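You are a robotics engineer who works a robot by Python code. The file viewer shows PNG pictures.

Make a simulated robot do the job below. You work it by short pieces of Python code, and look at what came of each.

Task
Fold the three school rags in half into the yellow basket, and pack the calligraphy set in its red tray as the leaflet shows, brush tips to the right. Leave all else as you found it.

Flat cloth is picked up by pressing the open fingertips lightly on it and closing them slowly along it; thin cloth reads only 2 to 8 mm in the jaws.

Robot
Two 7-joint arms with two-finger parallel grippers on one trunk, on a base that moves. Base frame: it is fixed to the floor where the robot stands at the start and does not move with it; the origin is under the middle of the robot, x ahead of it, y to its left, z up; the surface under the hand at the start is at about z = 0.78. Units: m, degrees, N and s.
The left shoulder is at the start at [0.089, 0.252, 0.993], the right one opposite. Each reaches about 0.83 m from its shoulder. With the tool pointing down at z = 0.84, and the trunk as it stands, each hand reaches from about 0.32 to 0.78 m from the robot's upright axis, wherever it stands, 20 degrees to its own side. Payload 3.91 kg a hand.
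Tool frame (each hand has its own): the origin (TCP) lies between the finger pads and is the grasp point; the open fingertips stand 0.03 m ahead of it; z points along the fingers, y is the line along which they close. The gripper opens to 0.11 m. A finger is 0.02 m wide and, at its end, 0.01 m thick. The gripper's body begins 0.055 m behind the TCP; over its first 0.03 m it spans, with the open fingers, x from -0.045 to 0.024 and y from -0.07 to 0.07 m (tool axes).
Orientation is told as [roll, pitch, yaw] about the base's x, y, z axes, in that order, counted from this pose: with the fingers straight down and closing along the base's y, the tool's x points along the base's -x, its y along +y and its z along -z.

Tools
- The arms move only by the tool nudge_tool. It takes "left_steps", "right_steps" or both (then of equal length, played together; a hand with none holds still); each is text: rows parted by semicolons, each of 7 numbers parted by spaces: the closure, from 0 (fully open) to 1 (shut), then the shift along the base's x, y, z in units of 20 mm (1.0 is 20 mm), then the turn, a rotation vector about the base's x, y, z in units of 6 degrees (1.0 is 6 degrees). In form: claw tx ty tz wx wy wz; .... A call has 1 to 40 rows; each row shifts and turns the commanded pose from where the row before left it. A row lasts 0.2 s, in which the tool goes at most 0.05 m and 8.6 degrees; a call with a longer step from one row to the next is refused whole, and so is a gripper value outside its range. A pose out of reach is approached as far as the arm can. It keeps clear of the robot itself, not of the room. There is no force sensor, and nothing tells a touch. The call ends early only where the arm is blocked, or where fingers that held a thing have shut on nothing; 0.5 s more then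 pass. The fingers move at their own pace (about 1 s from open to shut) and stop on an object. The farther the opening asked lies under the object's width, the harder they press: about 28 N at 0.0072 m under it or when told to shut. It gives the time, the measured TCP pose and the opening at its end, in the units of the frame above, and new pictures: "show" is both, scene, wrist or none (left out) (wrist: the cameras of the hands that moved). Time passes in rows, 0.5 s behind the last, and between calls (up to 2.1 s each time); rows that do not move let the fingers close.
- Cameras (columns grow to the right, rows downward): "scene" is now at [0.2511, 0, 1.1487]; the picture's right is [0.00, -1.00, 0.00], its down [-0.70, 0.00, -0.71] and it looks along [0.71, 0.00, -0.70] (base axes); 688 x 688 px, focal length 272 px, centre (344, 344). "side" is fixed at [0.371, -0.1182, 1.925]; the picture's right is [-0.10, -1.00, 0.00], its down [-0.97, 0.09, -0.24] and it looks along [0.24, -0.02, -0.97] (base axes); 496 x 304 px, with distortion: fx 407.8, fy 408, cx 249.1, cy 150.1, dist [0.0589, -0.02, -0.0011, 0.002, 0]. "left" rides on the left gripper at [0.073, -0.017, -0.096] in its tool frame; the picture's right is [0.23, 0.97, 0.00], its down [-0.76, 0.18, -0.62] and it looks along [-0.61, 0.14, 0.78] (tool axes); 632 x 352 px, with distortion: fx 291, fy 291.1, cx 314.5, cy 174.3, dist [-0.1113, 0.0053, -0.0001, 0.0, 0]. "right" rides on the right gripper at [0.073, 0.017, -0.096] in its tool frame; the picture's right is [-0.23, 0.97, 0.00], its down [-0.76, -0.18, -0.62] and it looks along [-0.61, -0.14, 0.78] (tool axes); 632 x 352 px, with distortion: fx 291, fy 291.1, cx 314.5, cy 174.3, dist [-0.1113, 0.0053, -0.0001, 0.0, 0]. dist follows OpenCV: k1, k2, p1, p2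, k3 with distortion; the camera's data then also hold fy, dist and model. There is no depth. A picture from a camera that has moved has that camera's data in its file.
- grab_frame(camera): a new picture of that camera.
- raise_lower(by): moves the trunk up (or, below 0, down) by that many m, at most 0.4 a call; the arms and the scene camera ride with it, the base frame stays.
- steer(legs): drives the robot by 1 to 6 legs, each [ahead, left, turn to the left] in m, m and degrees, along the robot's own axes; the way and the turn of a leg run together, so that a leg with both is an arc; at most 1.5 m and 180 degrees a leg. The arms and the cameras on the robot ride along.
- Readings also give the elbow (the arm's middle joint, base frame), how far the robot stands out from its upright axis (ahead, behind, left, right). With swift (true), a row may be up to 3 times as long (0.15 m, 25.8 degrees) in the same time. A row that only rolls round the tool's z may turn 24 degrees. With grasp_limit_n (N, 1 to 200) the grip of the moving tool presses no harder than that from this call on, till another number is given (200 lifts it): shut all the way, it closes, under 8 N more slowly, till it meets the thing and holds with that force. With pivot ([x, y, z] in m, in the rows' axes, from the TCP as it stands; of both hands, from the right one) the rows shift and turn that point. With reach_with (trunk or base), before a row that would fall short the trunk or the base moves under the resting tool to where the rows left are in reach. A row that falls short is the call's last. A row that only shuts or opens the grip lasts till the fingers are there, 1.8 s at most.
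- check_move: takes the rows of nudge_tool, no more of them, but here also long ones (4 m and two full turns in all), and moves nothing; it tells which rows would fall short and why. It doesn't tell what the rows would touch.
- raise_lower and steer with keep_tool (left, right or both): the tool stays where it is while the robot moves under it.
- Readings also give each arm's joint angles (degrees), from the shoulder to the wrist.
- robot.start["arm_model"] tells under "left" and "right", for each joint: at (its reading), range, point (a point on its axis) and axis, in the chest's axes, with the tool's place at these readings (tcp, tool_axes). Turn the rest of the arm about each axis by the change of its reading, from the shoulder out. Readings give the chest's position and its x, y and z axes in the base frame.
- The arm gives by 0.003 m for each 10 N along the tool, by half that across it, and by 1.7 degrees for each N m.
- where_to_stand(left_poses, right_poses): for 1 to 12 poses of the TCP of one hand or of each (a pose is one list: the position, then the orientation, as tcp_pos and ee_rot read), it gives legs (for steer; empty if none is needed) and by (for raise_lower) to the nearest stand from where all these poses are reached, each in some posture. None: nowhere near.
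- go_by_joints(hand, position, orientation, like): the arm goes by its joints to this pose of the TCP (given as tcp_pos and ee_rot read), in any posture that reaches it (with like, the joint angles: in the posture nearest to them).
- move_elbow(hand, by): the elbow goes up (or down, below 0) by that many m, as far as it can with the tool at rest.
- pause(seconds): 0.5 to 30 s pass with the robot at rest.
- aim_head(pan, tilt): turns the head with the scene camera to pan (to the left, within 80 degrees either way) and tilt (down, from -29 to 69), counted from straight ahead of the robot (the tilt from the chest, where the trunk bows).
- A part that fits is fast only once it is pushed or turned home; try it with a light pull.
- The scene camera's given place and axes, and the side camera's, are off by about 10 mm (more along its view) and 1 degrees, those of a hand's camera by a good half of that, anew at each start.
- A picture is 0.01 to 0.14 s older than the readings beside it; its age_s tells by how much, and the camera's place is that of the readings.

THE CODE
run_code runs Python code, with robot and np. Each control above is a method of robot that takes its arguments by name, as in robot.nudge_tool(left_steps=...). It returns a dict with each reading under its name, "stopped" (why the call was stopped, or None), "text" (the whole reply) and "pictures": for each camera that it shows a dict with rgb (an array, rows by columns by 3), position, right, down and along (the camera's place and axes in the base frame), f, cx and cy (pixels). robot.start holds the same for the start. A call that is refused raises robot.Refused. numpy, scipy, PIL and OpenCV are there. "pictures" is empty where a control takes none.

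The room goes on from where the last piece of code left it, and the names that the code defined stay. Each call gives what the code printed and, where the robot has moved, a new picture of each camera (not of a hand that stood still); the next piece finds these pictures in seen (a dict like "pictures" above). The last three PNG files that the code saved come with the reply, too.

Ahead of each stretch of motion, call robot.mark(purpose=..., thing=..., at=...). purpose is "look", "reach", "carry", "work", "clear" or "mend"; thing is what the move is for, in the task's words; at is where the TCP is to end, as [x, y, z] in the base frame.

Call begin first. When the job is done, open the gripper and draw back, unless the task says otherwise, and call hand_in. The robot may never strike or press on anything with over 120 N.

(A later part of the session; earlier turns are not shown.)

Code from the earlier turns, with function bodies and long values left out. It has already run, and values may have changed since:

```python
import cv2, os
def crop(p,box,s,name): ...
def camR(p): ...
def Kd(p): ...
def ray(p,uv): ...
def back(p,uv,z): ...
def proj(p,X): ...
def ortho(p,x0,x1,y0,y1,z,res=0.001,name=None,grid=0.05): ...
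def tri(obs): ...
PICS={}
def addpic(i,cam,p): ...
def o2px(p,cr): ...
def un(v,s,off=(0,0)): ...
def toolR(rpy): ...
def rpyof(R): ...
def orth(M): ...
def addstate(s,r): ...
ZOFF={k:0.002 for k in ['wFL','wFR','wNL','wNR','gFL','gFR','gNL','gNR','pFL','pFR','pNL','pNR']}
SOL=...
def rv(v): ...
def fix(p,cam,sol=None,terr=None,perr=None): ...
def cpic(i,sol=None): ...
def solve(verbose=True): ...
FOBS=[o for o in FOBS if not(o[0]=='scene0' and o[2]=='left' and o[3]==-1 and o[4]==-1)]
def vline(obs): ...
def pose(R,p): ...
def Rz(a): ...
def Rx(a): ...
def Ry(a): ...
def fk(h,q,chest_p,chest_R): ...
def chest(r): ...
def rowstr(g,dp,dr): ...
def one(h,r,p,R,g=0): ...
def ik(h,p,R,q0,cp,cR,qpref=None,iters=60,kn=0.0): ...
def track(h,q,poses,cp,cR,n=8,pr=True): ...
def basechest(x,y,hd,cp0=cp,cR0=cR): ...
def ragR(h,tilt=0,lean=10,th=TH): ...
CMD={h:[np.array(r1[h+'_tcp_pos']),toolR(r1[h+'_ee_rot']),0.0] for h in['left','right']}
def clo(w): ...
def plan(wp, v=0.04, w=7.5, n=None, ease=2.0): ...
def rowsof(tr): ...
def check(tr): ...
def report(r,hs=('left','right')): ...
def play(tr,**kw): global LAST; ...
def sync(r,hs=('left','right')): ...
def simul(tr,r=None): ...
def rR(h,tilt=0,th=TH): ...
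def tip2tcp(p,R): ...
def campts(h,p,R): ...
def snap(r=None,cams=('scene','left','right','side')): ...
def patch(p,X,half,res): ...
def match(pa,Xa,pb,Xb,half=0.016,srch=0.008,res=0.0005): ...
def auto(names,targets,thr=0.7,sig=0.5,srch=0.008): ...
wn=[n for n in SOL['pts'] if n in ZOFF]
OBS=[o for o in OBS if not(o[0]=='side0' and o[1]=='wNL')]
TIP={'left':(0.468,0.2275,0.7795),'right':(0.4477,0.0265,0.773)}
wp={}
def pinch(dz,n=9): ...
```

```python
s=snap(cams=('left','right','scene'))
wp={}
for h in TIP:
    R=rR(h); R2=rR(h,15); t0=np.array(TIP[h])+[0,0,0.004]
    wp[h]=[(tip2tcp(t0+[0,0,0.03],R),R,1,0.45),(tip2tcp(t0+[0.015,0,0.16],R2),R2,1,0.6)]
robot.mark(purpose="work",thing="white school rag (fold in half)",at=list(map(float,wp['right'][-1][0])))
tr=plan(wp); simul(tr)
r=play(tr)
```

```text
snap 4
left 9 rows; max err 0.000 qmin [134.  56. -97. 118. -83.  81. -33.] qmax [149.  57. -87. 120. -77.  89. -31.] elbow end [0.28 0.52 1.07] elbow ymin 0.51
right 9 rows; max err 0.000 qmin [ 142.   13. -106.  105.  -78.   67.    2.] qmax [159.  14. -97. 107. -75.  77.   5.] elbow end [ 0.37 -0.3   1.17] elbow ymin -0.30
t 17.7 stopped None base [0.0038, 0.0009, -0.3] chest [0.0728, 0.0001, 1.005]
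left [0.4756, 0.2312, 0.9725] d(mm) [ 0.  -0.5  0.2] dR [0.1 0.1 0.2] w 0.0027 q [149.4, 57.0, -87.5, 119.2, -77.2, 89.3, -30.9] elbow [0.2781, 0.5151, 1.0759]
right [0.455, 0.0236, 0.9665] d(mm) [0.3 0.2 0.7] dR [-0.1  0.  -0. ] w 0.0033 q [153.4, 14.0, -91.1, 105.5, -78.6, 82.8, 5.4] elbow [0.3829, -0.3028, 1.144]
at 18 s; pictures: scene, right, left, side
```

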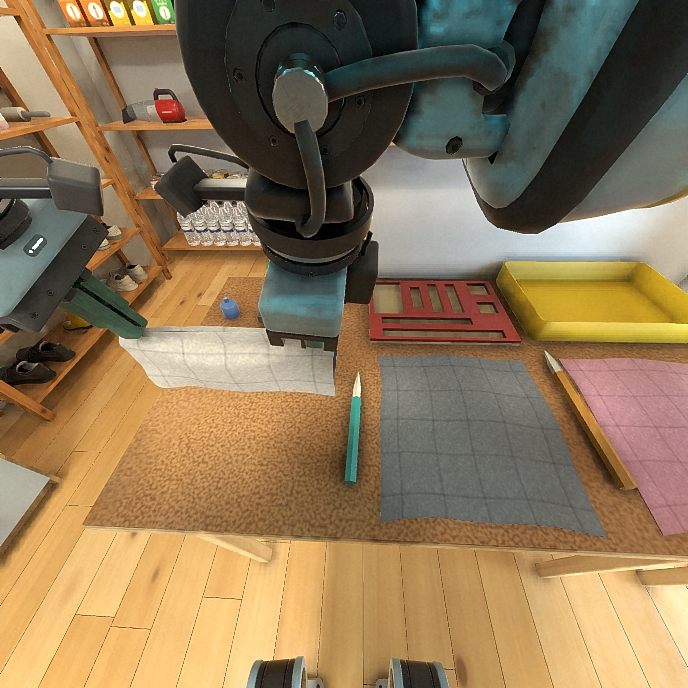

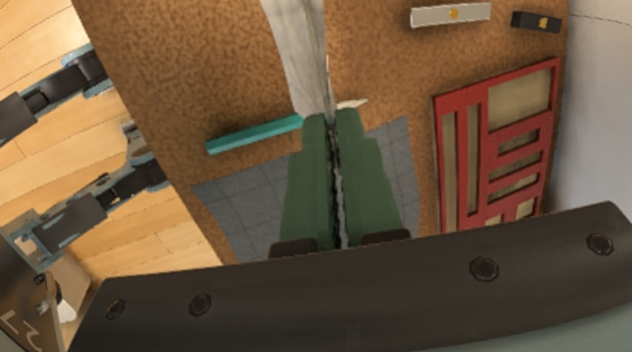

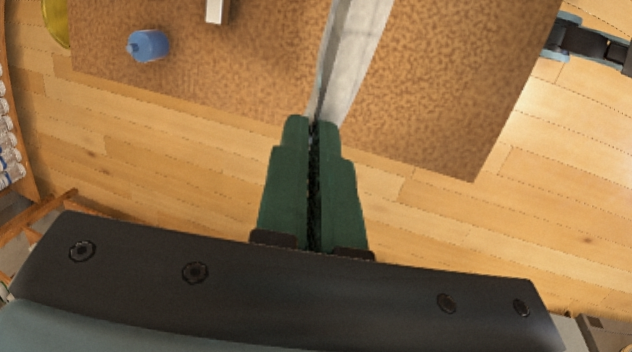

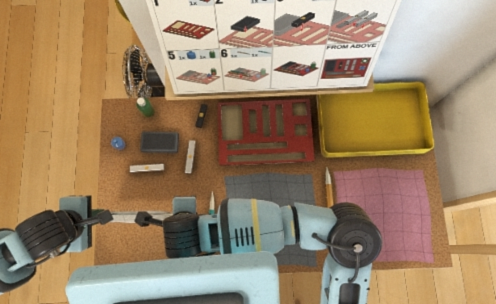

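```python
s=snap()
crop(PICS['scene'+s][1],(80,290,360,420),5,'a.png')
crop(PICS['left'+s][1],(240,0,420,200),5,'b.png')
crop(PICS['right'+s][1],(240,0,420,200),5,'c.png')
```

```text
snap 5
at 19 s; pictures: a.png, b.png, c.png
```

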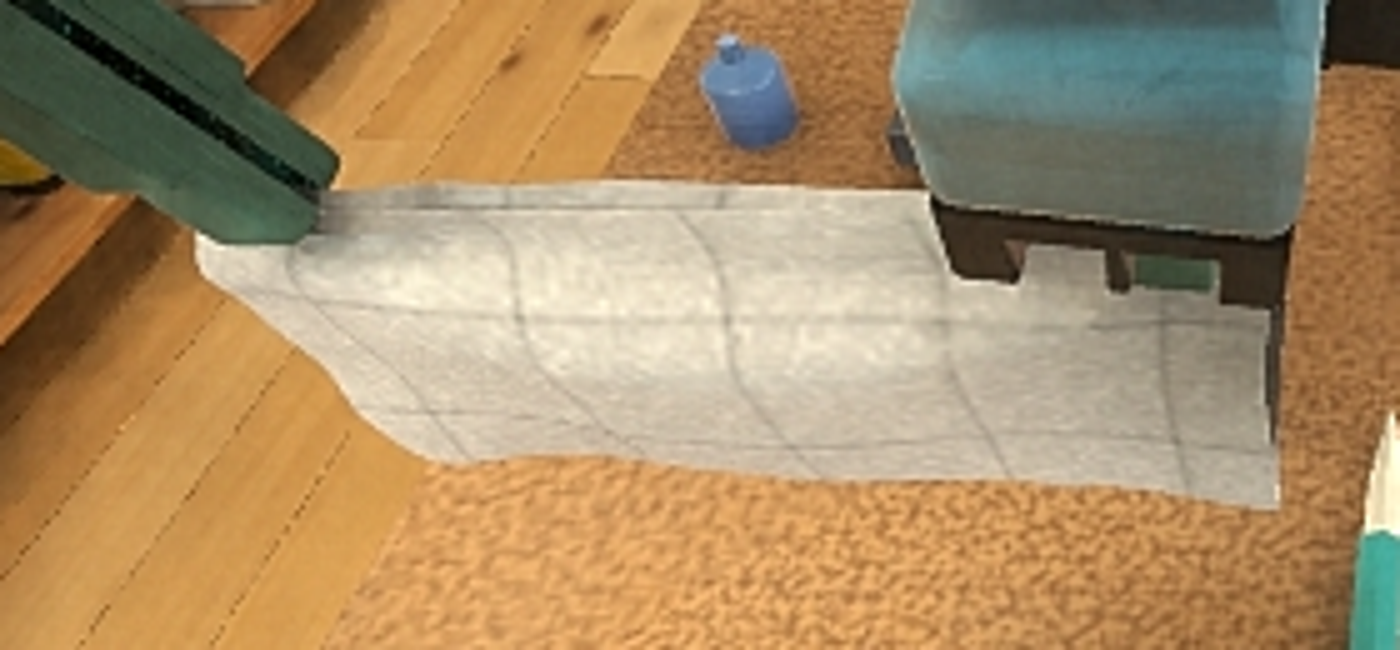

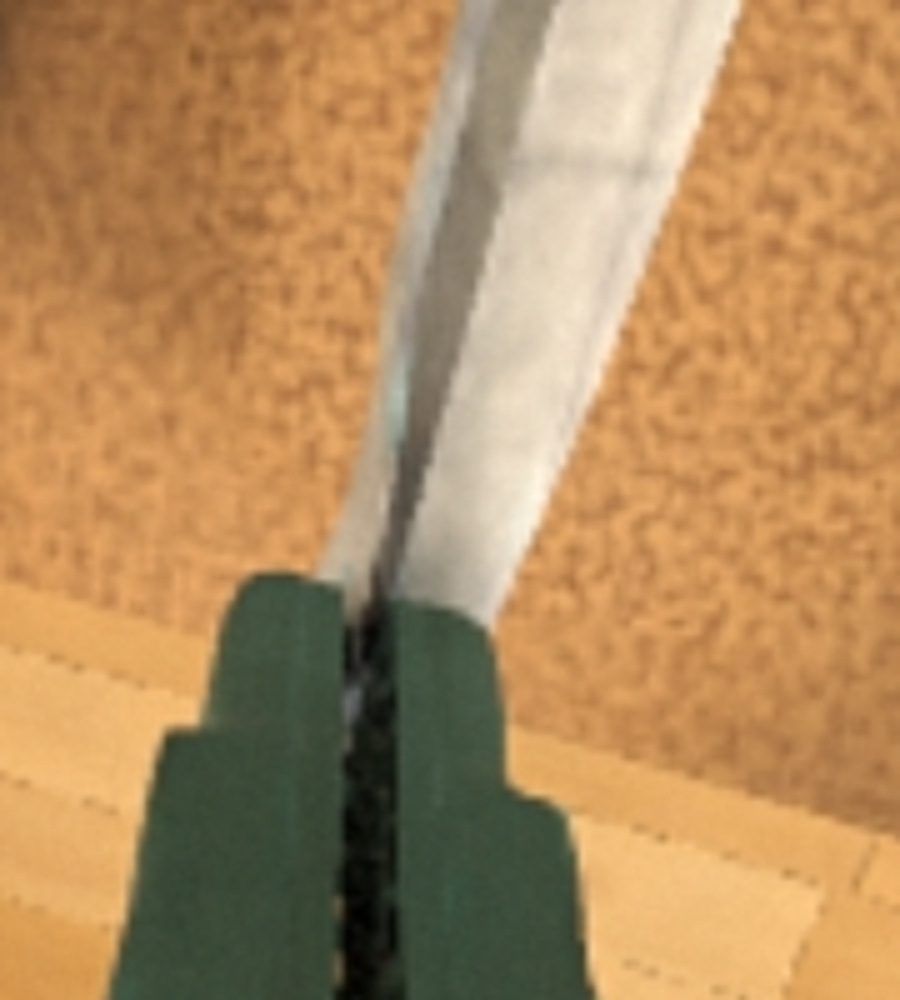

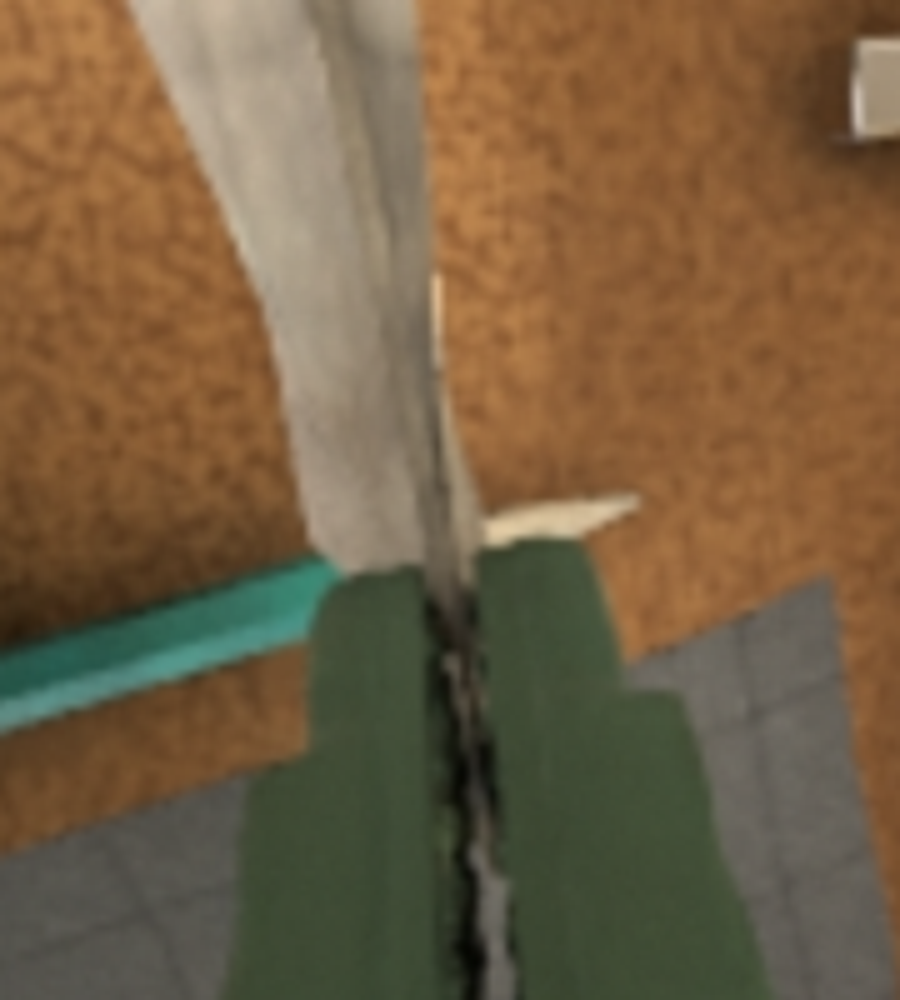

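```python
def backx(p,uv,x,ax=0):
    r=ray(p,uv)[0]; return p['position']+r*(x-p['position'][ax])/r[ax]
s5=cpic('scene5')
for x in (0.465,0.475,0.485):
    print(x,[backx(s5,un(v,5,(80,290)),x) for v in [(425,462),(1278,508),(680,210)]])
s4=cpic('scene4')
for x in (0.70,0.74,0.78,0.82): print(x,[backx(s4,v,x) for v in [(572,144),(562,170),(342,148),(342,174)]])
print('shelf', [backx(s4,v,x) for v,x in [((308,131),0.70),((308,146),0.70),((672,126),0.68),((665,141),0.68)]])
crop(PICS['scene4'][1],(480,100,688,200),6,'a.png')
robot.mark(purpose="carry",thing="white school rag",at=[0.75,-0.595,0.91])
r=robot.steer(legs=[[0.058,-0.144,-14]]); LAST=r; sync(r); report(r)
s=snap()
```

```text
0.465 [array([0.465 , 0.2315, 0.8565]), array([0.465 , 0.0086, 0.8317]), array([0.465 , 0.1309, 0.9474])]
0.475 [array([0.475 , 0.2431, 0.8425]), array([0.475 , 0.0094, 0.8164]), array([0.475 , 0.1377, 0.9377])]
0.485 [array([0.485 , 0.2548, 0.8284]), array([0.485 , 0.0103, 0.8011]), array([0.485 , 0.1445, 0.928 ])]
0.7 [array([ 0.7   , -0.31  ,  1.0582]), array([ 0.7   , -0.3137,  1.0281]), array([ 0.7   , -0.0042,  1.059 ]), array([ 0.7   , -0.0035,  1.0284])]
0.74 [array([ 0.74  , -0.3372,  1.0502]), array([ 0.74  , -0.3413,  1.0174]), array([ 0.74  , -0.0038,  1.0512]), array([ 0.74  , -0.003 ,  1.0178])]
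0.78 [array([ 0.78  , -0.3644,  1.0422]), array([ 0.78  , -0.3688,  1.0067]), array([ 0.78  , -0.0033,  1.0433]), array([ 0.78  , -0.0024,  1.0071])]
0.82 [array([ 0.82  , -0.3916,  1.0343]), array([ 0.82  , -0.3964,  0.996 ]), array([ 0.82  , -0.0028,  1.0354]), array([ 0.82  , -0.0019,  0.9964])]
shelf [array([0.7   , 0.0394, 1.078 ]), array([0.7   , 0.0412, 1.062 ]), array([ 0.68  , -0.4074,  1.0782]), array([ 0.68  , -0.4115,  1.0633])]
t 21.4 stopped None base [0.0422, -0.1487, -14.2] chest [0.1103, -0.1688, 1.0051]
left [0.5568, -0.0424, 0.9718] d(mm) [0. 0. 0.] dR [0. 0. 0.] w 0.0027 q [149.3, 57.1, -87.5, 119.3, -77.2, 89.2, -30.8] elbow [0.434, 0.2809, 1.0761]
right [0.4863, -0.2388, 0.9665] d(mm) [0. 0. 0.] dR [0. 0. 0.] w 0.0033 q [153.4, 14.1, -91.1, 105.7, -78.6, 82.7, 5.4] elbow [0.3369, -0.5392, 1.144]
snap 6
at 22 s; pictures: scene, right, left, side, a.png
```

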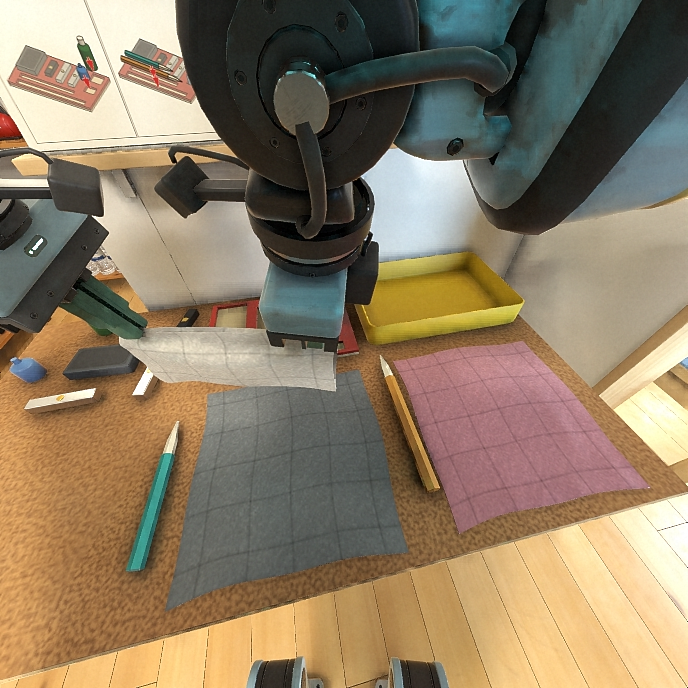

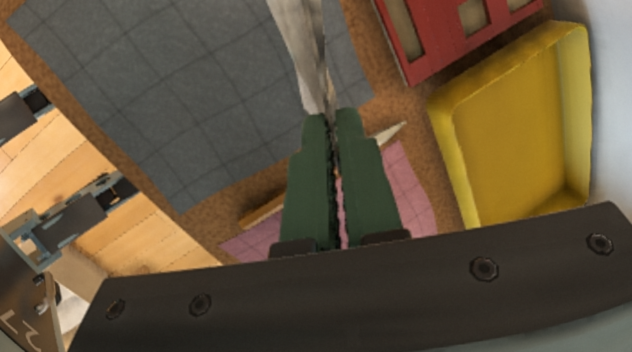

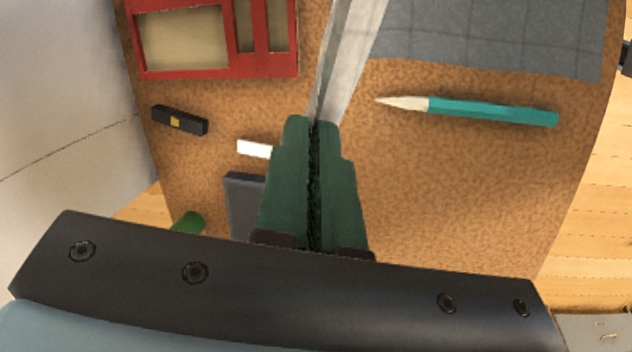

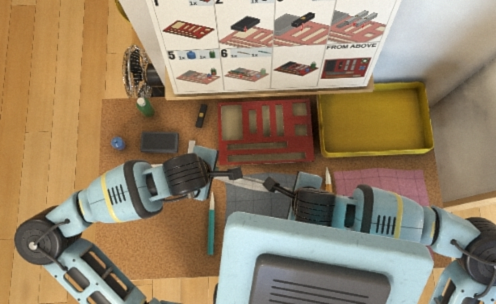

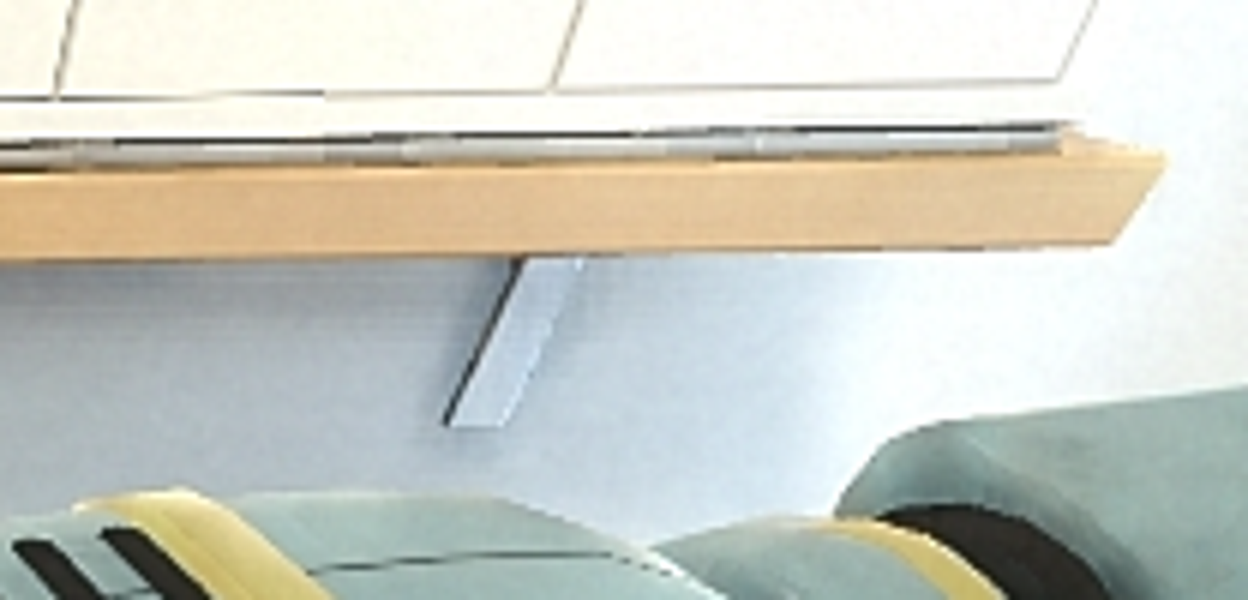

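```python
for k,v in {'gFR':(358,371),'gFL':(209,394),'gNL':(167,609),'gNR':(408,553),'pFL':(392,361),'pFR':(523,341),'pNL':(458,532),'pNR':(650,488)}.items():
    print(k,np.round(proj(cpic('scene6'),SOL['pts'][k])-v,1))
gp=['gFR','gFL','gNL','gNR','pFL','pFR','pNL','pNR']
auto(gp,['scene6','right6','left6'],thr=0.7)
solve()
print(SOL['pic'])
s6=cpic('scene6'); s1=cpic('scene1'); sd=cpic('side0')
crop(PICS['scene6'][1],(340,220,688,520),4,'a.png')
```

```text
gFR [ 0.6 -2.2]
gFL [-1.3 -0.8]
gNL [-1.4  0.5]
gNR [ 1.  -1.1]
pFL [ 2.3 -1.1]
pFR [-0.8 -1. ]
pNL [ 1.4 -0.7]
pNR [-1.2 -3.1]
scene6 ['gFR 0.78', 'gFL 0.84', 'gNL 0.76', 'gNR 0.83', 'pFL 0.86', 'pFR 0.88', 'pNL 0.77', 'pNR 0.89']
right6 ['gFR 0.77', 'gNR 0.85', 'pFL 0.90']
left6 ['gNL 0.77']
left0 18 rms 0.43 []
left2 14 rms 0.53 [('fl1-1', (np.float64(2.0), np.float64(0.3))), ('fl11', (np.float64(0.4), np.float64(-1.7)))]
left6 1 rms 0.05 []
right0 13 rms 0.32 []
right2 16 rms 0.77 [('fr-1-1', (np.float64(0.0), np.float64(-1.5))), ('fr11', (np.float64(-2.0), np.float64(-0.4))), ('fr-11', (np.float64(-0.1), np.float64(3.1)))]
right6 3 rms 0.29 []
scene0 28 rms 0.45 [('pNL', (np.float64(-1.0), np.float64(-2.1)))]
scene1 11 rms 0.66 [('fr1-1', (np.float64(-2.1), np.float64(1.0)))]
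scene2 16 rms 0.25 []
scene6 8 rms 0.41 []
side0 24 rms 0.35 []
scene [ 10.2612 -10.1984   5.7166] [ 0.8441 -0.9244  0.545 ]
side [2.3898 3.8969 3.5141] [-0.2694 -0.2769 -0.5482]
left [ 0.3901 -0.346   4.0377] [ 0.0288  0.7528 -0.2971]
right [-7.4004  0.5126  9.7805] [-0.3028 -0.4831  0.4184]
('0', 'left') [-2.3542  0.3951 -3.7476] [ 0.3709  0.1433 -0.001 ]
('0', 'right') [-1.704  -1.2131  2.4849] [-0.0046 -0.0812  0.0147]
('2', 'left') [-4.5276 -1.3616 -3.1307] [-0.0234  0.1919 -0.0439]
('2', 'right') [ 0.5336 -0.4475  3.2338] [-0.0022 -0.0342 -0.2244]
('6', 'left') [ 1.1484  1.5719 -0.5594] [ 0.0773 -0.0889 -0.0913]
('6', 'right') [0.5761 1.0831 4.8828] [0.0378 0.152  0.0108]
g [0.7763 0.0091 0.0293] sd [0.0017 0.0001 0.0009]
{'scene0': array([ 0.0005, -0.0007, -0.0001,  0.0006,  0.0004,  0.0002]), 'scene1': array([-0.0001,  0.0012, -0.0006, -0.0012,  0.0005, -0.0001]), 'scene2': array([ 0.0006, -0.0005, -0.0003,  0.001 ,  0.0005, -0.0012]), 'scene6': array([ 0.0001,  0.    ,  0.0006, -0.0002, -0.0011,  0.0005])}
at 22 s; pictures: a.png
```

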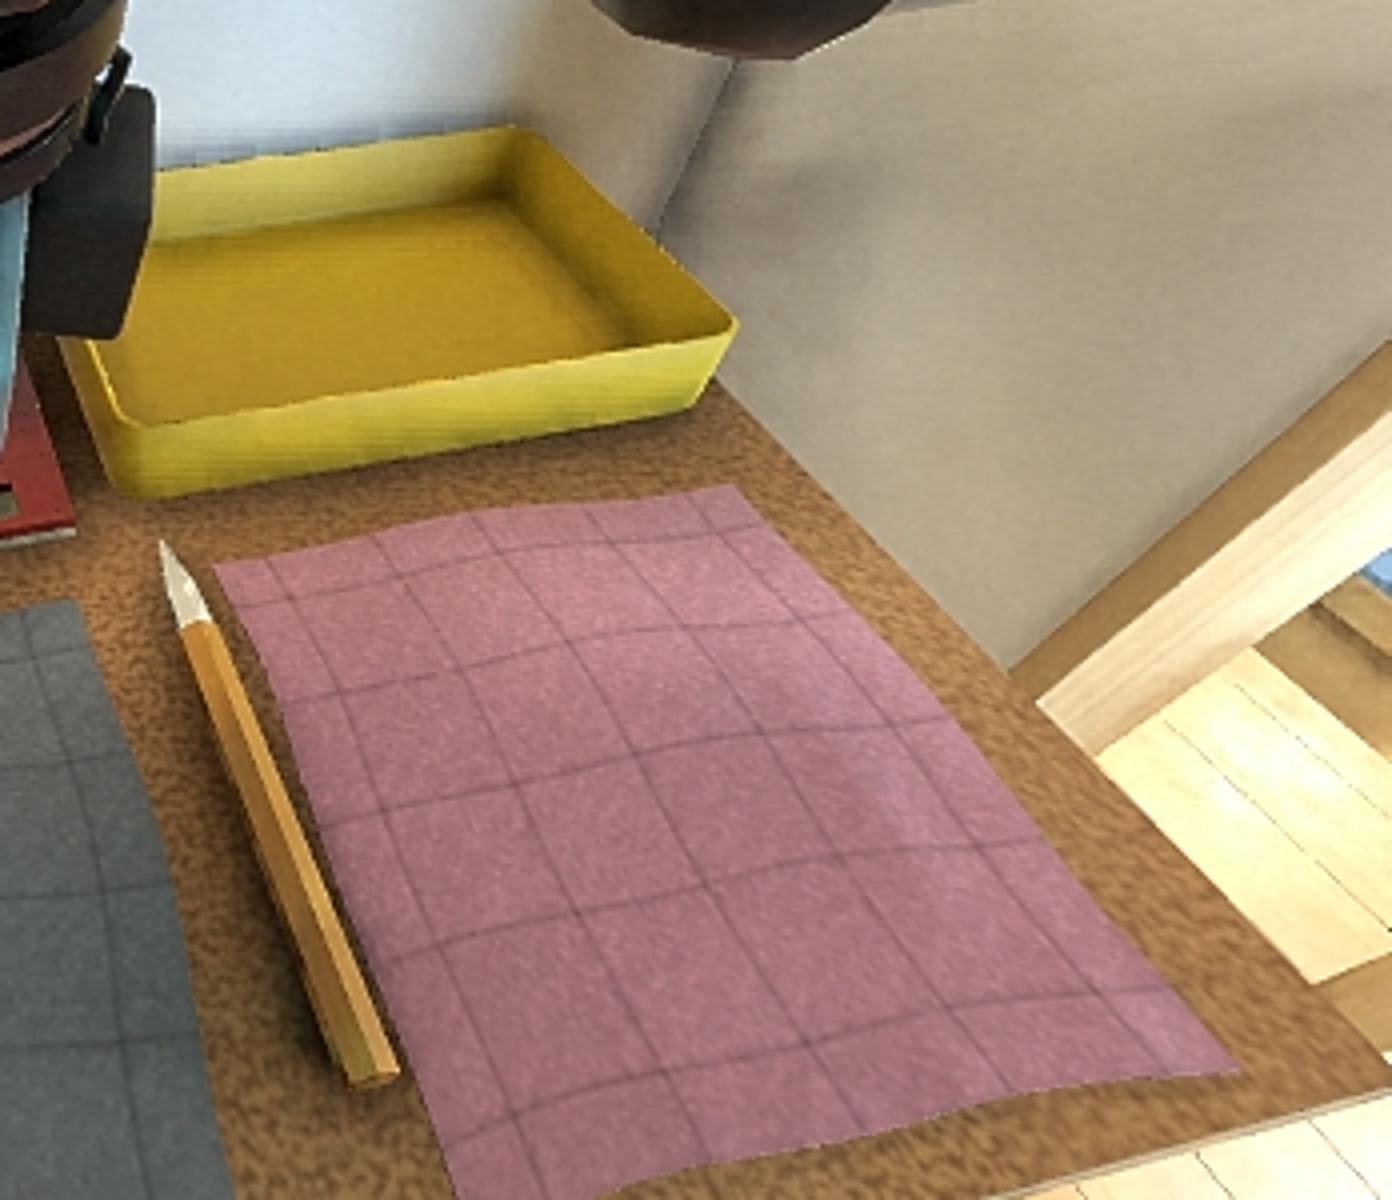

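```python
u6=lambda v: un(v,4,(340,220))
print('corner',vline([(s1,un((893,10),2)),(s1,un((876,540),2)),(sd,un((1300,318),3)),(sd,un((1480,175),3)),(s6,u6((735,65))),(s6,u6((660,230)))]))
print('door far edge',vline([(s1,un((1200,5),2)),(s1,un((1066,1010),2)),(sd,un((1340,610),3)),(sd,un((1480,573),3)),(s6,u6((1010,668))),(s6,u6((1388,338)))]))
print('door corner',vline([(s1,un((1222,5),2)),(s1,un((1084,1020),2)),(s6,u6((1036,702))),(s6,u6((1388,408)))]))
print('rim NL',tri([(s1,un((390,790),8,(310,400))),(sd,un((185,570),7,(300,70))),(s6,u6((135,425)))]))
print('rim NR',tri([(s1,un((1163,415),8,(310,400))),(sd,un((930,540),7,(300,70))),(s6,u6((737,325)))]))
print('rim FR',tri([(sd,un((866,92),7,(300,70))),(s6,u6((520,127)))]))
print('floor FR',tri([(sd,un((825,122),7,(300,70))),(s6,u6((500,195)))]))
ortho(s6,0.55,0.85,-0.72,-0.3,0.826,0.0005,'a.png',0.02)
ortho(cpic('right6'),0.55,0.85,-0.72,-0.3,0.826,0.0005,'b.png',0.02)
```

```text
corner [ 0.7857 -0.7724]
door far edge [ 0.4586 -0.7387]
door corner [ 0.3205 -0.328 ]
rim NL (array([ 0.611 , -0.3505,  0.8235]), [array([0.4, 0.1]), array([-0.2, -0.1]), array([ 0. , -0.2])])
rim NR (array([ 0.5979, -0.6385,  0.8256]), [array([-0. , -0.7]), array([-0.2, -0.2]), array([0., 1.])])
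rim FR (array([ 0.7845, -0.6434,  0.829 ]), [array([-1.2, -0.5]), array([ 1.6, -0. ])])
floor FR (array([ 0.7906, -0.6491,  0.7801]), [array([-0.7, -0.3]), array([0.9, 0. ])])
at 22 s; pictures: a.png, b.png
```

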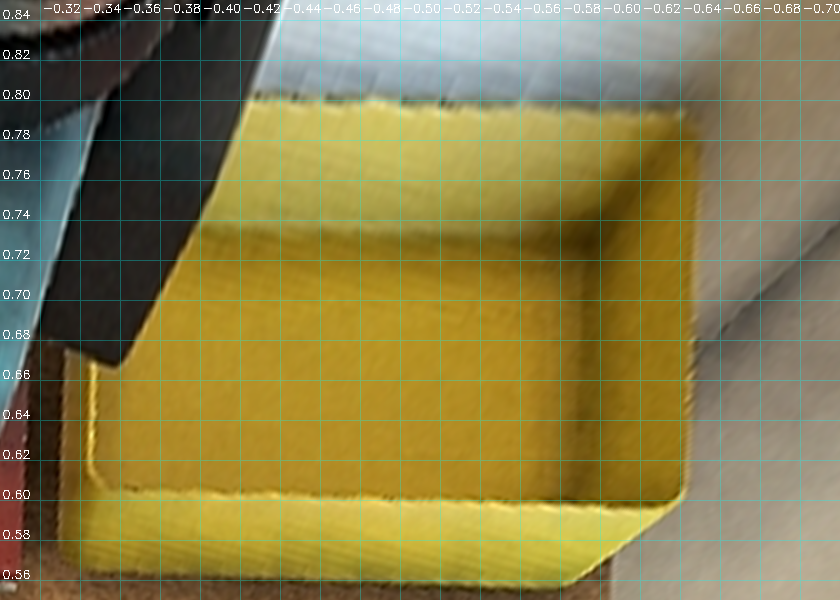

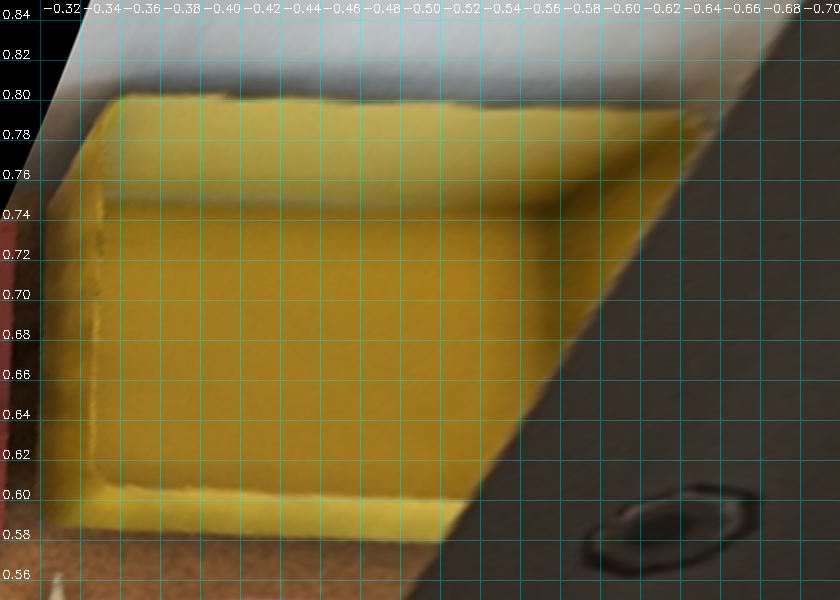

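```python
def tips(): return {h:CMD[h][0]+0.03*CMD[h][1][:,2] for h in CMD}
T=tips(); print(T); DSP=np.linalg.norm((T['left']-T['right'])[:2]); print(DSP)
DZ={'left':0.003,'right':-0.003}; DX={'left':0.003,'right':-0.0005}
def pair(L):
    wp={'left':[],'right':[]}
    for C,th,tilt,g,f in L:
        for h,s in[('left',1),('right',-1)]:
            R=rR(h,tilt,th); t=np.array(C)+Rz(th)@np.array([DX[h],s*DSP/2,DZ[h]])
            wp[h].append((tip2tcp(t,R),R,g,f))
    return wp
def boxpts(lo,hi,n=5):
    g=np.meshgrid(*[np.linspace(a,b,n) for a,b in zip(lo,hi)]); return np.stack([x.ravel() for x in g],1)
def handpts(h,w):
    s=-1 if h=='left' else 1
    P=[boxpts((-.045,-.072,-.085),(.024,.072,-.055),7),boxpts((-.045,-.065,-.118),(.026,.065,-.085),7),boxpts((-.042,-.042,-.15),(.042,.042,-.118)),boxpts((.055,s*.017-.02,-.128),(.102,s*.017+.02,-.088),4)]
    for k in(-1,1):
        P.append(boxpts((-.012,k*(w/2),-.085),(.012,k*(w/2+.03),-.05),3))
    return np.vstack(P)
def fingpts(w):
    return np.vstack([np.vstack([boxpts((-.01,k*w/2,-.05),(.01,k*(w/2+.017),.012),6),boxpts((-.01,k*w/2,.012),(.01,k*(w/2+.01),.03),3)]) for k in(-1,1)])
def dbox(P,c,half,th):
    q=np.abs((P-np.array(c))@Rz(th))-np.array(half)
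    return np.linalg.norm(np.maximum(q,0),axis=1)+np.minimum(q.max(1),0)
OBST={'shelf':((0.692+0.07,-0.19,1.069),(0.07,0.228,0.010),-2.6),'leaflet':((0.705+0.07,-0.19,1.23),(0.07,0.222,0.15),-2.6),
 'farwall':((0.815+0.1,-0.35,1.0),(0.1,0.45,1.0),-2.6),'rwall':((0.62,-0.745-0.06,1.0),(0.2,0.06,1.0),-2.6),
 'rimN':((0.601,-0.495,0.80),(0.002,0.15,0.026),-2),'rimL':((0.703,-0.347,0.80),(0.1,0.002,0.026),-2),'rimR':((0.695,-0.645,0.80),(0.1,0.002,0.026),-2),'table':((0.56,-0.18,0.677),(0.255,0.47,0.1),-2.6)}
def clear(tr,r=None,step=1):
    r=r or LAST; c,cr=chest(r)
    for h,L in tr.items():
        q=np.array(r[h+'_joint angles']); m={}; E=0; QQ=[]
        for i,(p,R,g) in enumerate(L):
            q,e,pts=ik(h,p,R,q,c,cr); E=max(E,e); QQ.append(q); w=0.11*(1-g)
            parts={'hand':(p+handpts(h,w)@R.T,0),'fing':(p+fingpts(w)@R.T,0),'wrist':(pts[5][None],0.06),'fore':(np.linspace(pts[3],pts[5]+0.25*(pts[3]-pts[5]),8),0.065)}
            for on,ob in OBST.items():
                for pn,(P,rad) in parts.items():
                    d=dbox(P,*ob).min()-rad
                    if d<m.get((on,pn),(0.04,))[0]: m[(on,pn)]=(d,i)
        print(h,len(L),'rows, ik err %.3f'%E,'qmin',np.round(np.min(QQ,0)),'qmax',np.round(np.max(QQ,0)),'elbow',np.round(pts[3],2),{k[0]+'/'+k[1]:(round(float(v[0])*1000),v[1]) for k,v in m.items()})
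carry=[((0.555,-0.34,0.958),-10,25,1,1),((0.615,-0.48,0.96),-2,42,1,0.9),((0.70,-0.496,0.935),-2,55,1,0.7),((0.76,-0.498,0.91),-2,55,1,0.6)]
lay=[((0.735,-0.497,0.878),-2,50,1,0.5),((0.69,-0.496,0.835),-2,35,1,0.5),((0.652,-0.494,0.80),-2,20,1,0.5)]
tr=plan(pair(carry+lay)); clear(tr); print(check(tr))
```

```text
{'left': array([ 0.5629, -0.0482,  0.943 ]), 'right': array([ 0.4948, -0.2378,  0.9377])}
0.2014640527761502
left 27 rows, ik err 0.000 qmin [ 133.   -8. -108.   56. -121.   64.  -29.] qmax [152.  55. -88. 119. -78.  89.   4.] elbow [ 0.49 -0.07  1.03] {'shelf/hand': (5, 15), 'leaflet/hand': (29, 14), 'shelf/wrist': (38, 15), 'rimN/hand': (38, 21), 'rimL/hand': (37, 21), 'rimL/fing': (32, 26), 'table/fing': (21, 26), 'rimN/fing': (24, 26)}
right 27 rows, ik err 0.000 qmin [ 131.   16.  -98.   73. -104.   38.  -72.] qmax [153.  58. -91. 113. -79.  83.   4.] elbow [ 0.27 -0.68  1.01] {'rwall/fore': (19, 13), 'rimR/hand': (33, 20), 'rimN/hand': (33, 21), 'rimR/fing': (32, 26), 'table/fing': (15, 26), 'rimN/fing': (19, 26)}
every row is in reach
at 22 s; pictures: scene, side
```

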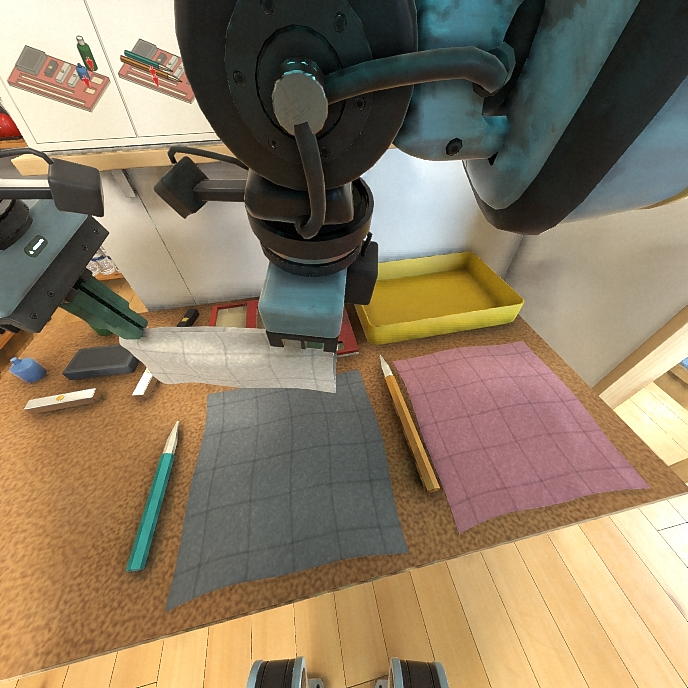

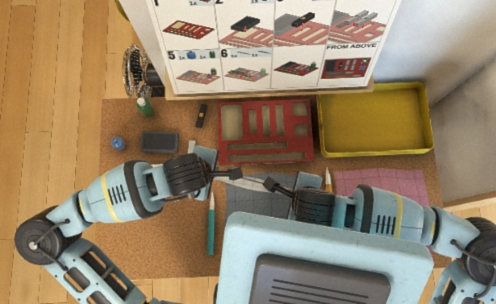

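```python
carry=[((0.555,-0.34,0.958),-10,28,1,1),((0.615,-0.475,0.957),-2,48,1,0.9),((0.69,-0.493,0.925),-2,62,1,0.7),((0.752,-0.495,0.906),-2,65,1,0.6)]
lay=[((0.728,-0.494,0.875),-2,55,1,0.5),((0.688,-0.493,0.835),-2,38,1,0.5),((0.648,-0.492,0.80),-2,20,1,0.5)]
tr=plan(pair(carry+lay)); clear(tr)
tr=plan(pair(carry)); clear(tr); c=check(tr); print(c)
if c.startswith('every'):
    robot.mark(purpose="carry",thing="white school rag into the yellow basket",at=list(map(float,tr['right'][-1][0])))
    r=play(tr)
```

```text
left 29 rows, ik err 0.000 qmin [ 133.   -7. -113.   59. -134.   66.  -29.] qmax [152.  56. -88. 119. -78.  89.  12.] elbow [ 0.49 -0.07  1.03] {'shelf/hand': (29, 14), 'rimL/hand': (32, 21), 'rimN/hand': (33, 21), 'rimL/fing': (30, 27), 'rimN/fing': (20, 28), 'table/fing': (21, 28)}
right 29 rows, ik err 0.000 qmin [ 129.   16. -101.   76. -118.   27.  -72.] qmax [154.  60. -91. 115. -79.  83.   4.] elbow [ 0.27 -0.68  1.02] {'rwall/fore': (19, 14), 'rimR/hand': (27, 21), 'rimN/hand': (26, 21), 'rimR/fing': (34, 28), 'rimN/fing': (15, 28), 'table/fing': (15, 28)}
left 17 rows, ik err 0.000 qmin [ 142.   -7. -113.   65. -134.   66.  -29.] qmax [152.  56. -88. 119. -78.  89.  12.] elbow [ 0.48 -0.07  1.07] {'shelf/hand': (34, 15)}
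right 17 rows, ik err 0.000 qmin [ 130.   16.  -95.   82. -119.   27.  -55.] qmax [154.  60. -91. 115. -79.  83.   4.] elbow [ 0.25 -0.69  1.01] {'rwall/fore': (19, 15)}
every row is in reach
t 26.2 stopped None base [0.0422, -0.1489, -14.2] chest [0.1097, -0.1685, 1.006]
left [0.7293, -0.3923, 0.9222] d(mm) [-2.4 -2.5  0.6] dR [-0.   0.1 -0.5] w 0.0027 q [141.3, -6.9, -112.9, 65.2, -134.3, 65.5, 9.1] elbow [0.4799, -0.0711, 1.069]
right [0.7198, -0.5993, 0.915] d(mm) [-1.1 -0.9 -0.6] dR [-0.2 -0.1  0.1] w 0.0033 q [126.4, 47.3, -90.5, 81.7, -118.5, 28.3, -55.0] elbow [0.25, -0.695, 0.995]
at 26 s; pictures: scene, right, left, side
```

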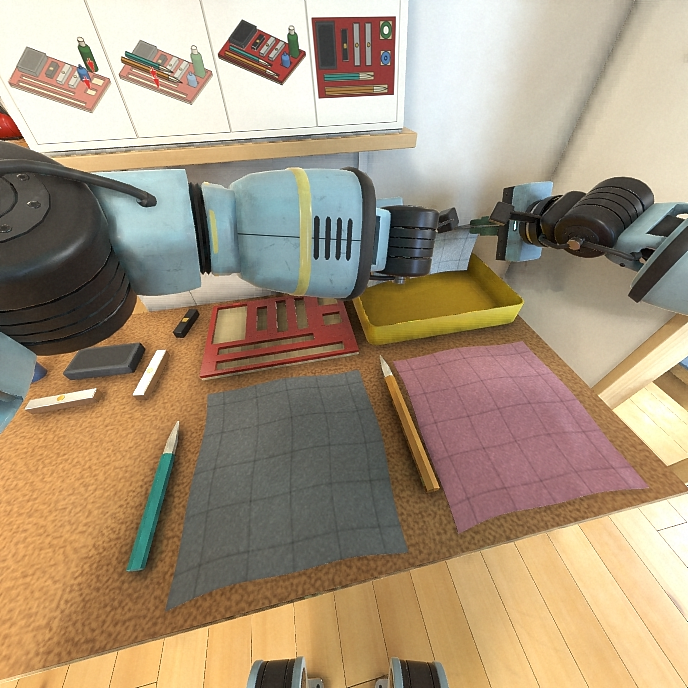

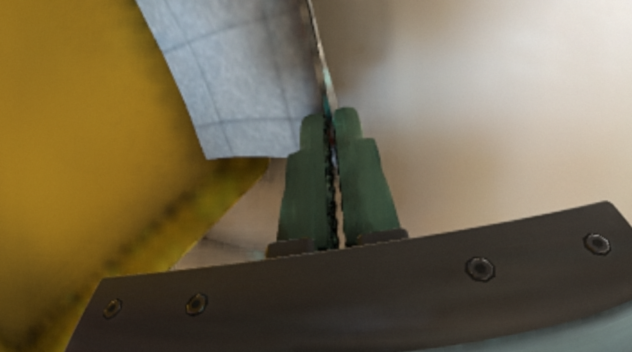

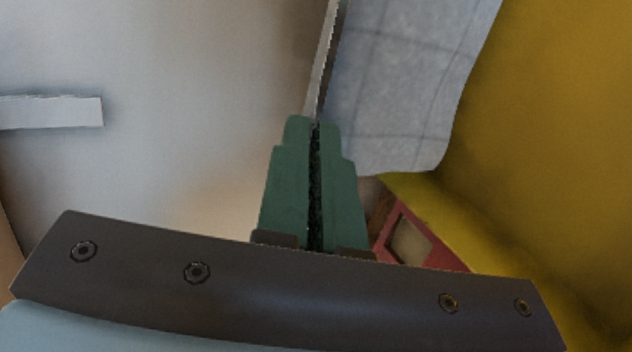

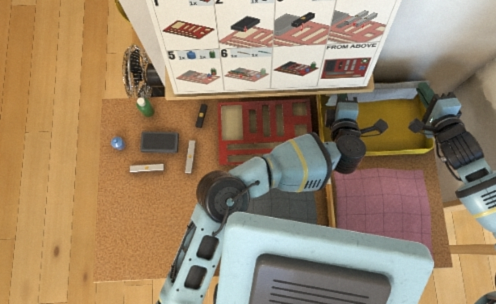

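```python
s=snap()
print(tri([(cpic('right'+s),(207,159)),(cpic('scene'+s),(467,267))]))
for x in(0.76,0.775,0.79): print(backx(cpic('left'+s),(434,168),x),backx(cpic('right'+s),(207,159),x))
crop(PICS['scene'+s][1],(380,170,560,350),6,'a.png')
crop(PICS['side'+s][1],(300,70,496,200),6,'b.png')
```

```text
snap 7
(array([ 0.7356, -0.608 ,  0.8214]), [array([ 0.6, -2.5]), array([0.7, 0.3])])
[ 0.76   -0.3696  0.7933] [ 0.76   -0.6273  0.7836]
[ 0.775  -0.3597  0.7695] [ 0.775  -0.638   0.7615]
[ 0.79   -0.3497  0.7457] [ 0.79   -0.6488  0.7393]
at 27 s; pictures: a.png, b.png
```

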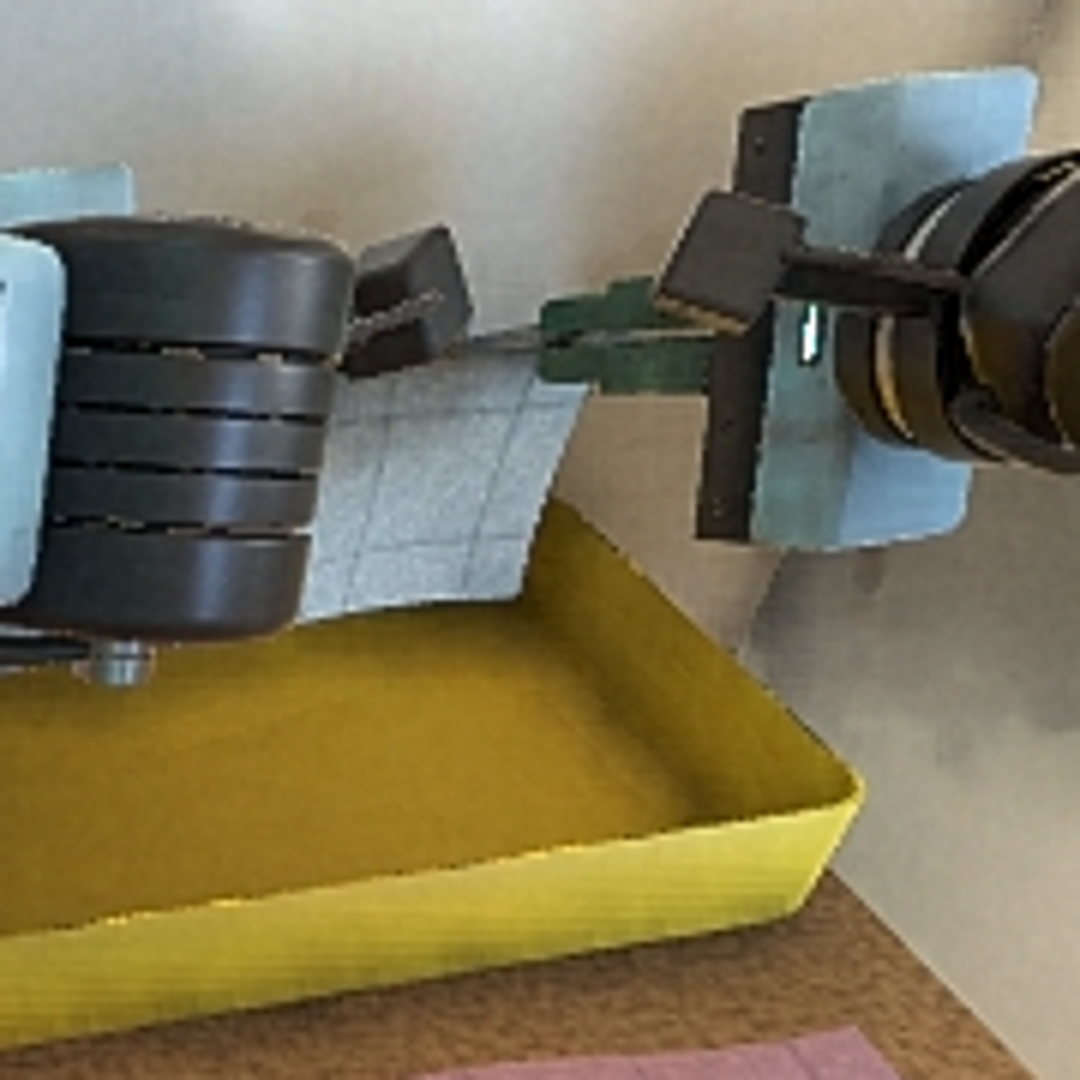

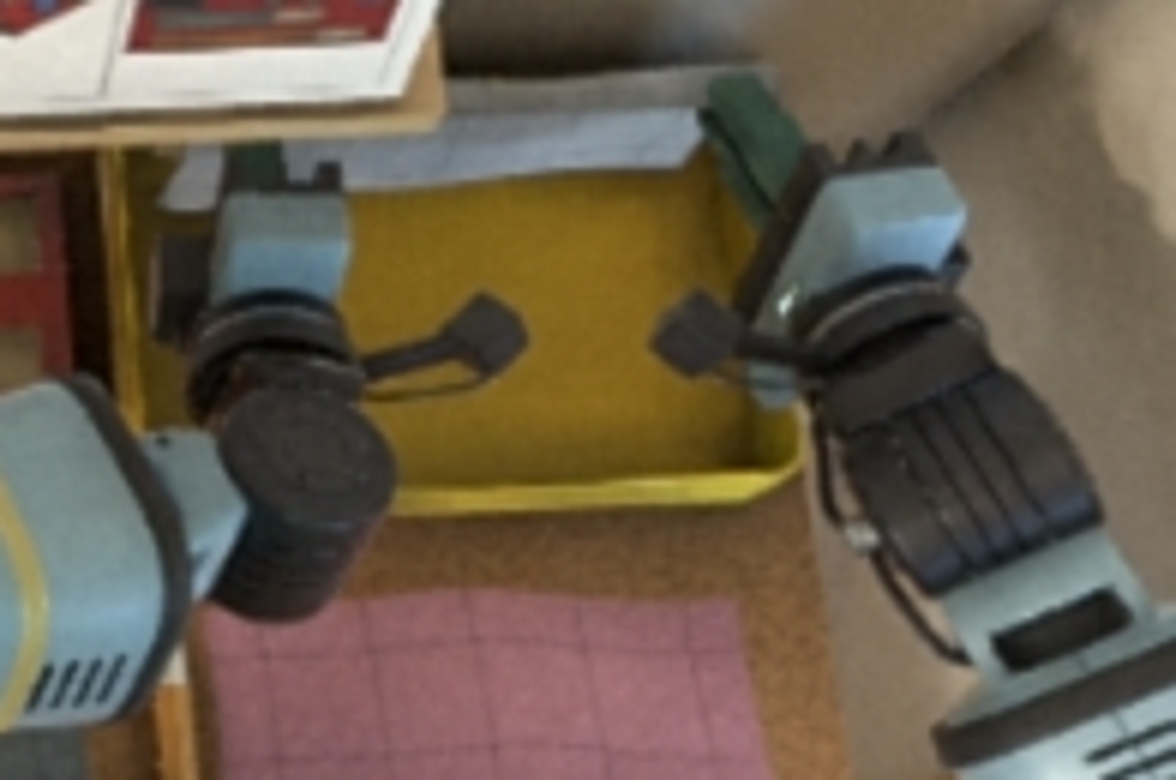

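```python
lay=[((0.772,-0.495,0.905),-2,65,1,0.25),((0.748,-0.494,0.880),-2,55,1,0.45),((0.695,-0.493,0.832),-2,35,1,0.55),((0.642,-0.492,0.797),-2,12,1,0.55)]
tr=plan(pair(lay)); clear(tr); c=check(tr); print(c)
if c.startswith('every'):
    robot.mark(purpose="carry",thing="white school rag into the yellow basket",at=list(map(float,tr['right'][-1][0])))
    r=play(tr)
    s=snap()
    crop(PICS['scene'+s][1],(330,170,560,360),5,'a.png')
    crop(PICS['side'+s][1],(300,70,496,200),6,'b.png')
```

```text
left 17 rows, ik err 0.000 qmin [ 131.   -8. -113.   51. -134.   62.  -19.] qmax [141.  -6. -95.  64. -92.  78.   9.] elbow [ 0.48 -0.08  1.02] {'shelf/hand': (30, 3), 'farwall/fing': (29, 2), 'rimL/hand': (34, 9), 'rimN/hand': (34, 9), 'rimL/fing': (31, 14), 'table/fing': (20, 16), 'rimN/fing': (19, 16), 'shelf/wrist': (32, 16)}
right 17 rows, ik err 0.000 qmin [ 127.   39.  -97.   68. -118.   27.  -75.] qmax [131.  46. -91.  80. -81.  74. -56.] elbow [ 0.29 -0.66  1.02] {'rwall/fore': (21, 0), 'farwall/fing': (30, 2), 'rimR/hand': (27, 9), 'rimN/hand': (27, 9), 'rimR/fing': (34, 16), 'table/fing': (14, 16), 'rimN/fing': (14, 16)}
every row is in reach
t 31.1 stopped None base [0.0423, -0.1489, -14.2] chest [0.1102, -0.1687, 1.005]
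left [0.6423, -0.3884, 0.8283] d(mm) [-0.2 -0.8 -0.8] dR [-0.   0.1 -0.1] w 0.0027 q [130.4, -7.7, -94.3, 51.1, -92.6, 78.3, -19.2] elbow [0.4839, -0.079, 1.016]
right [0.632, -0.596, 0.823] d(mm) [ 0.3  0.1 -0.1] dR [-0.1 -0.2  0.1] w 0.0033 q [131.4, 39.1, -97.0, 68.1, -81.5, 74.5, -74.8] elbow [0.2869, -0.666, 1.015]
snap 8
at 31 s; pictures: scene, right, left, side, a.png, b.png
```

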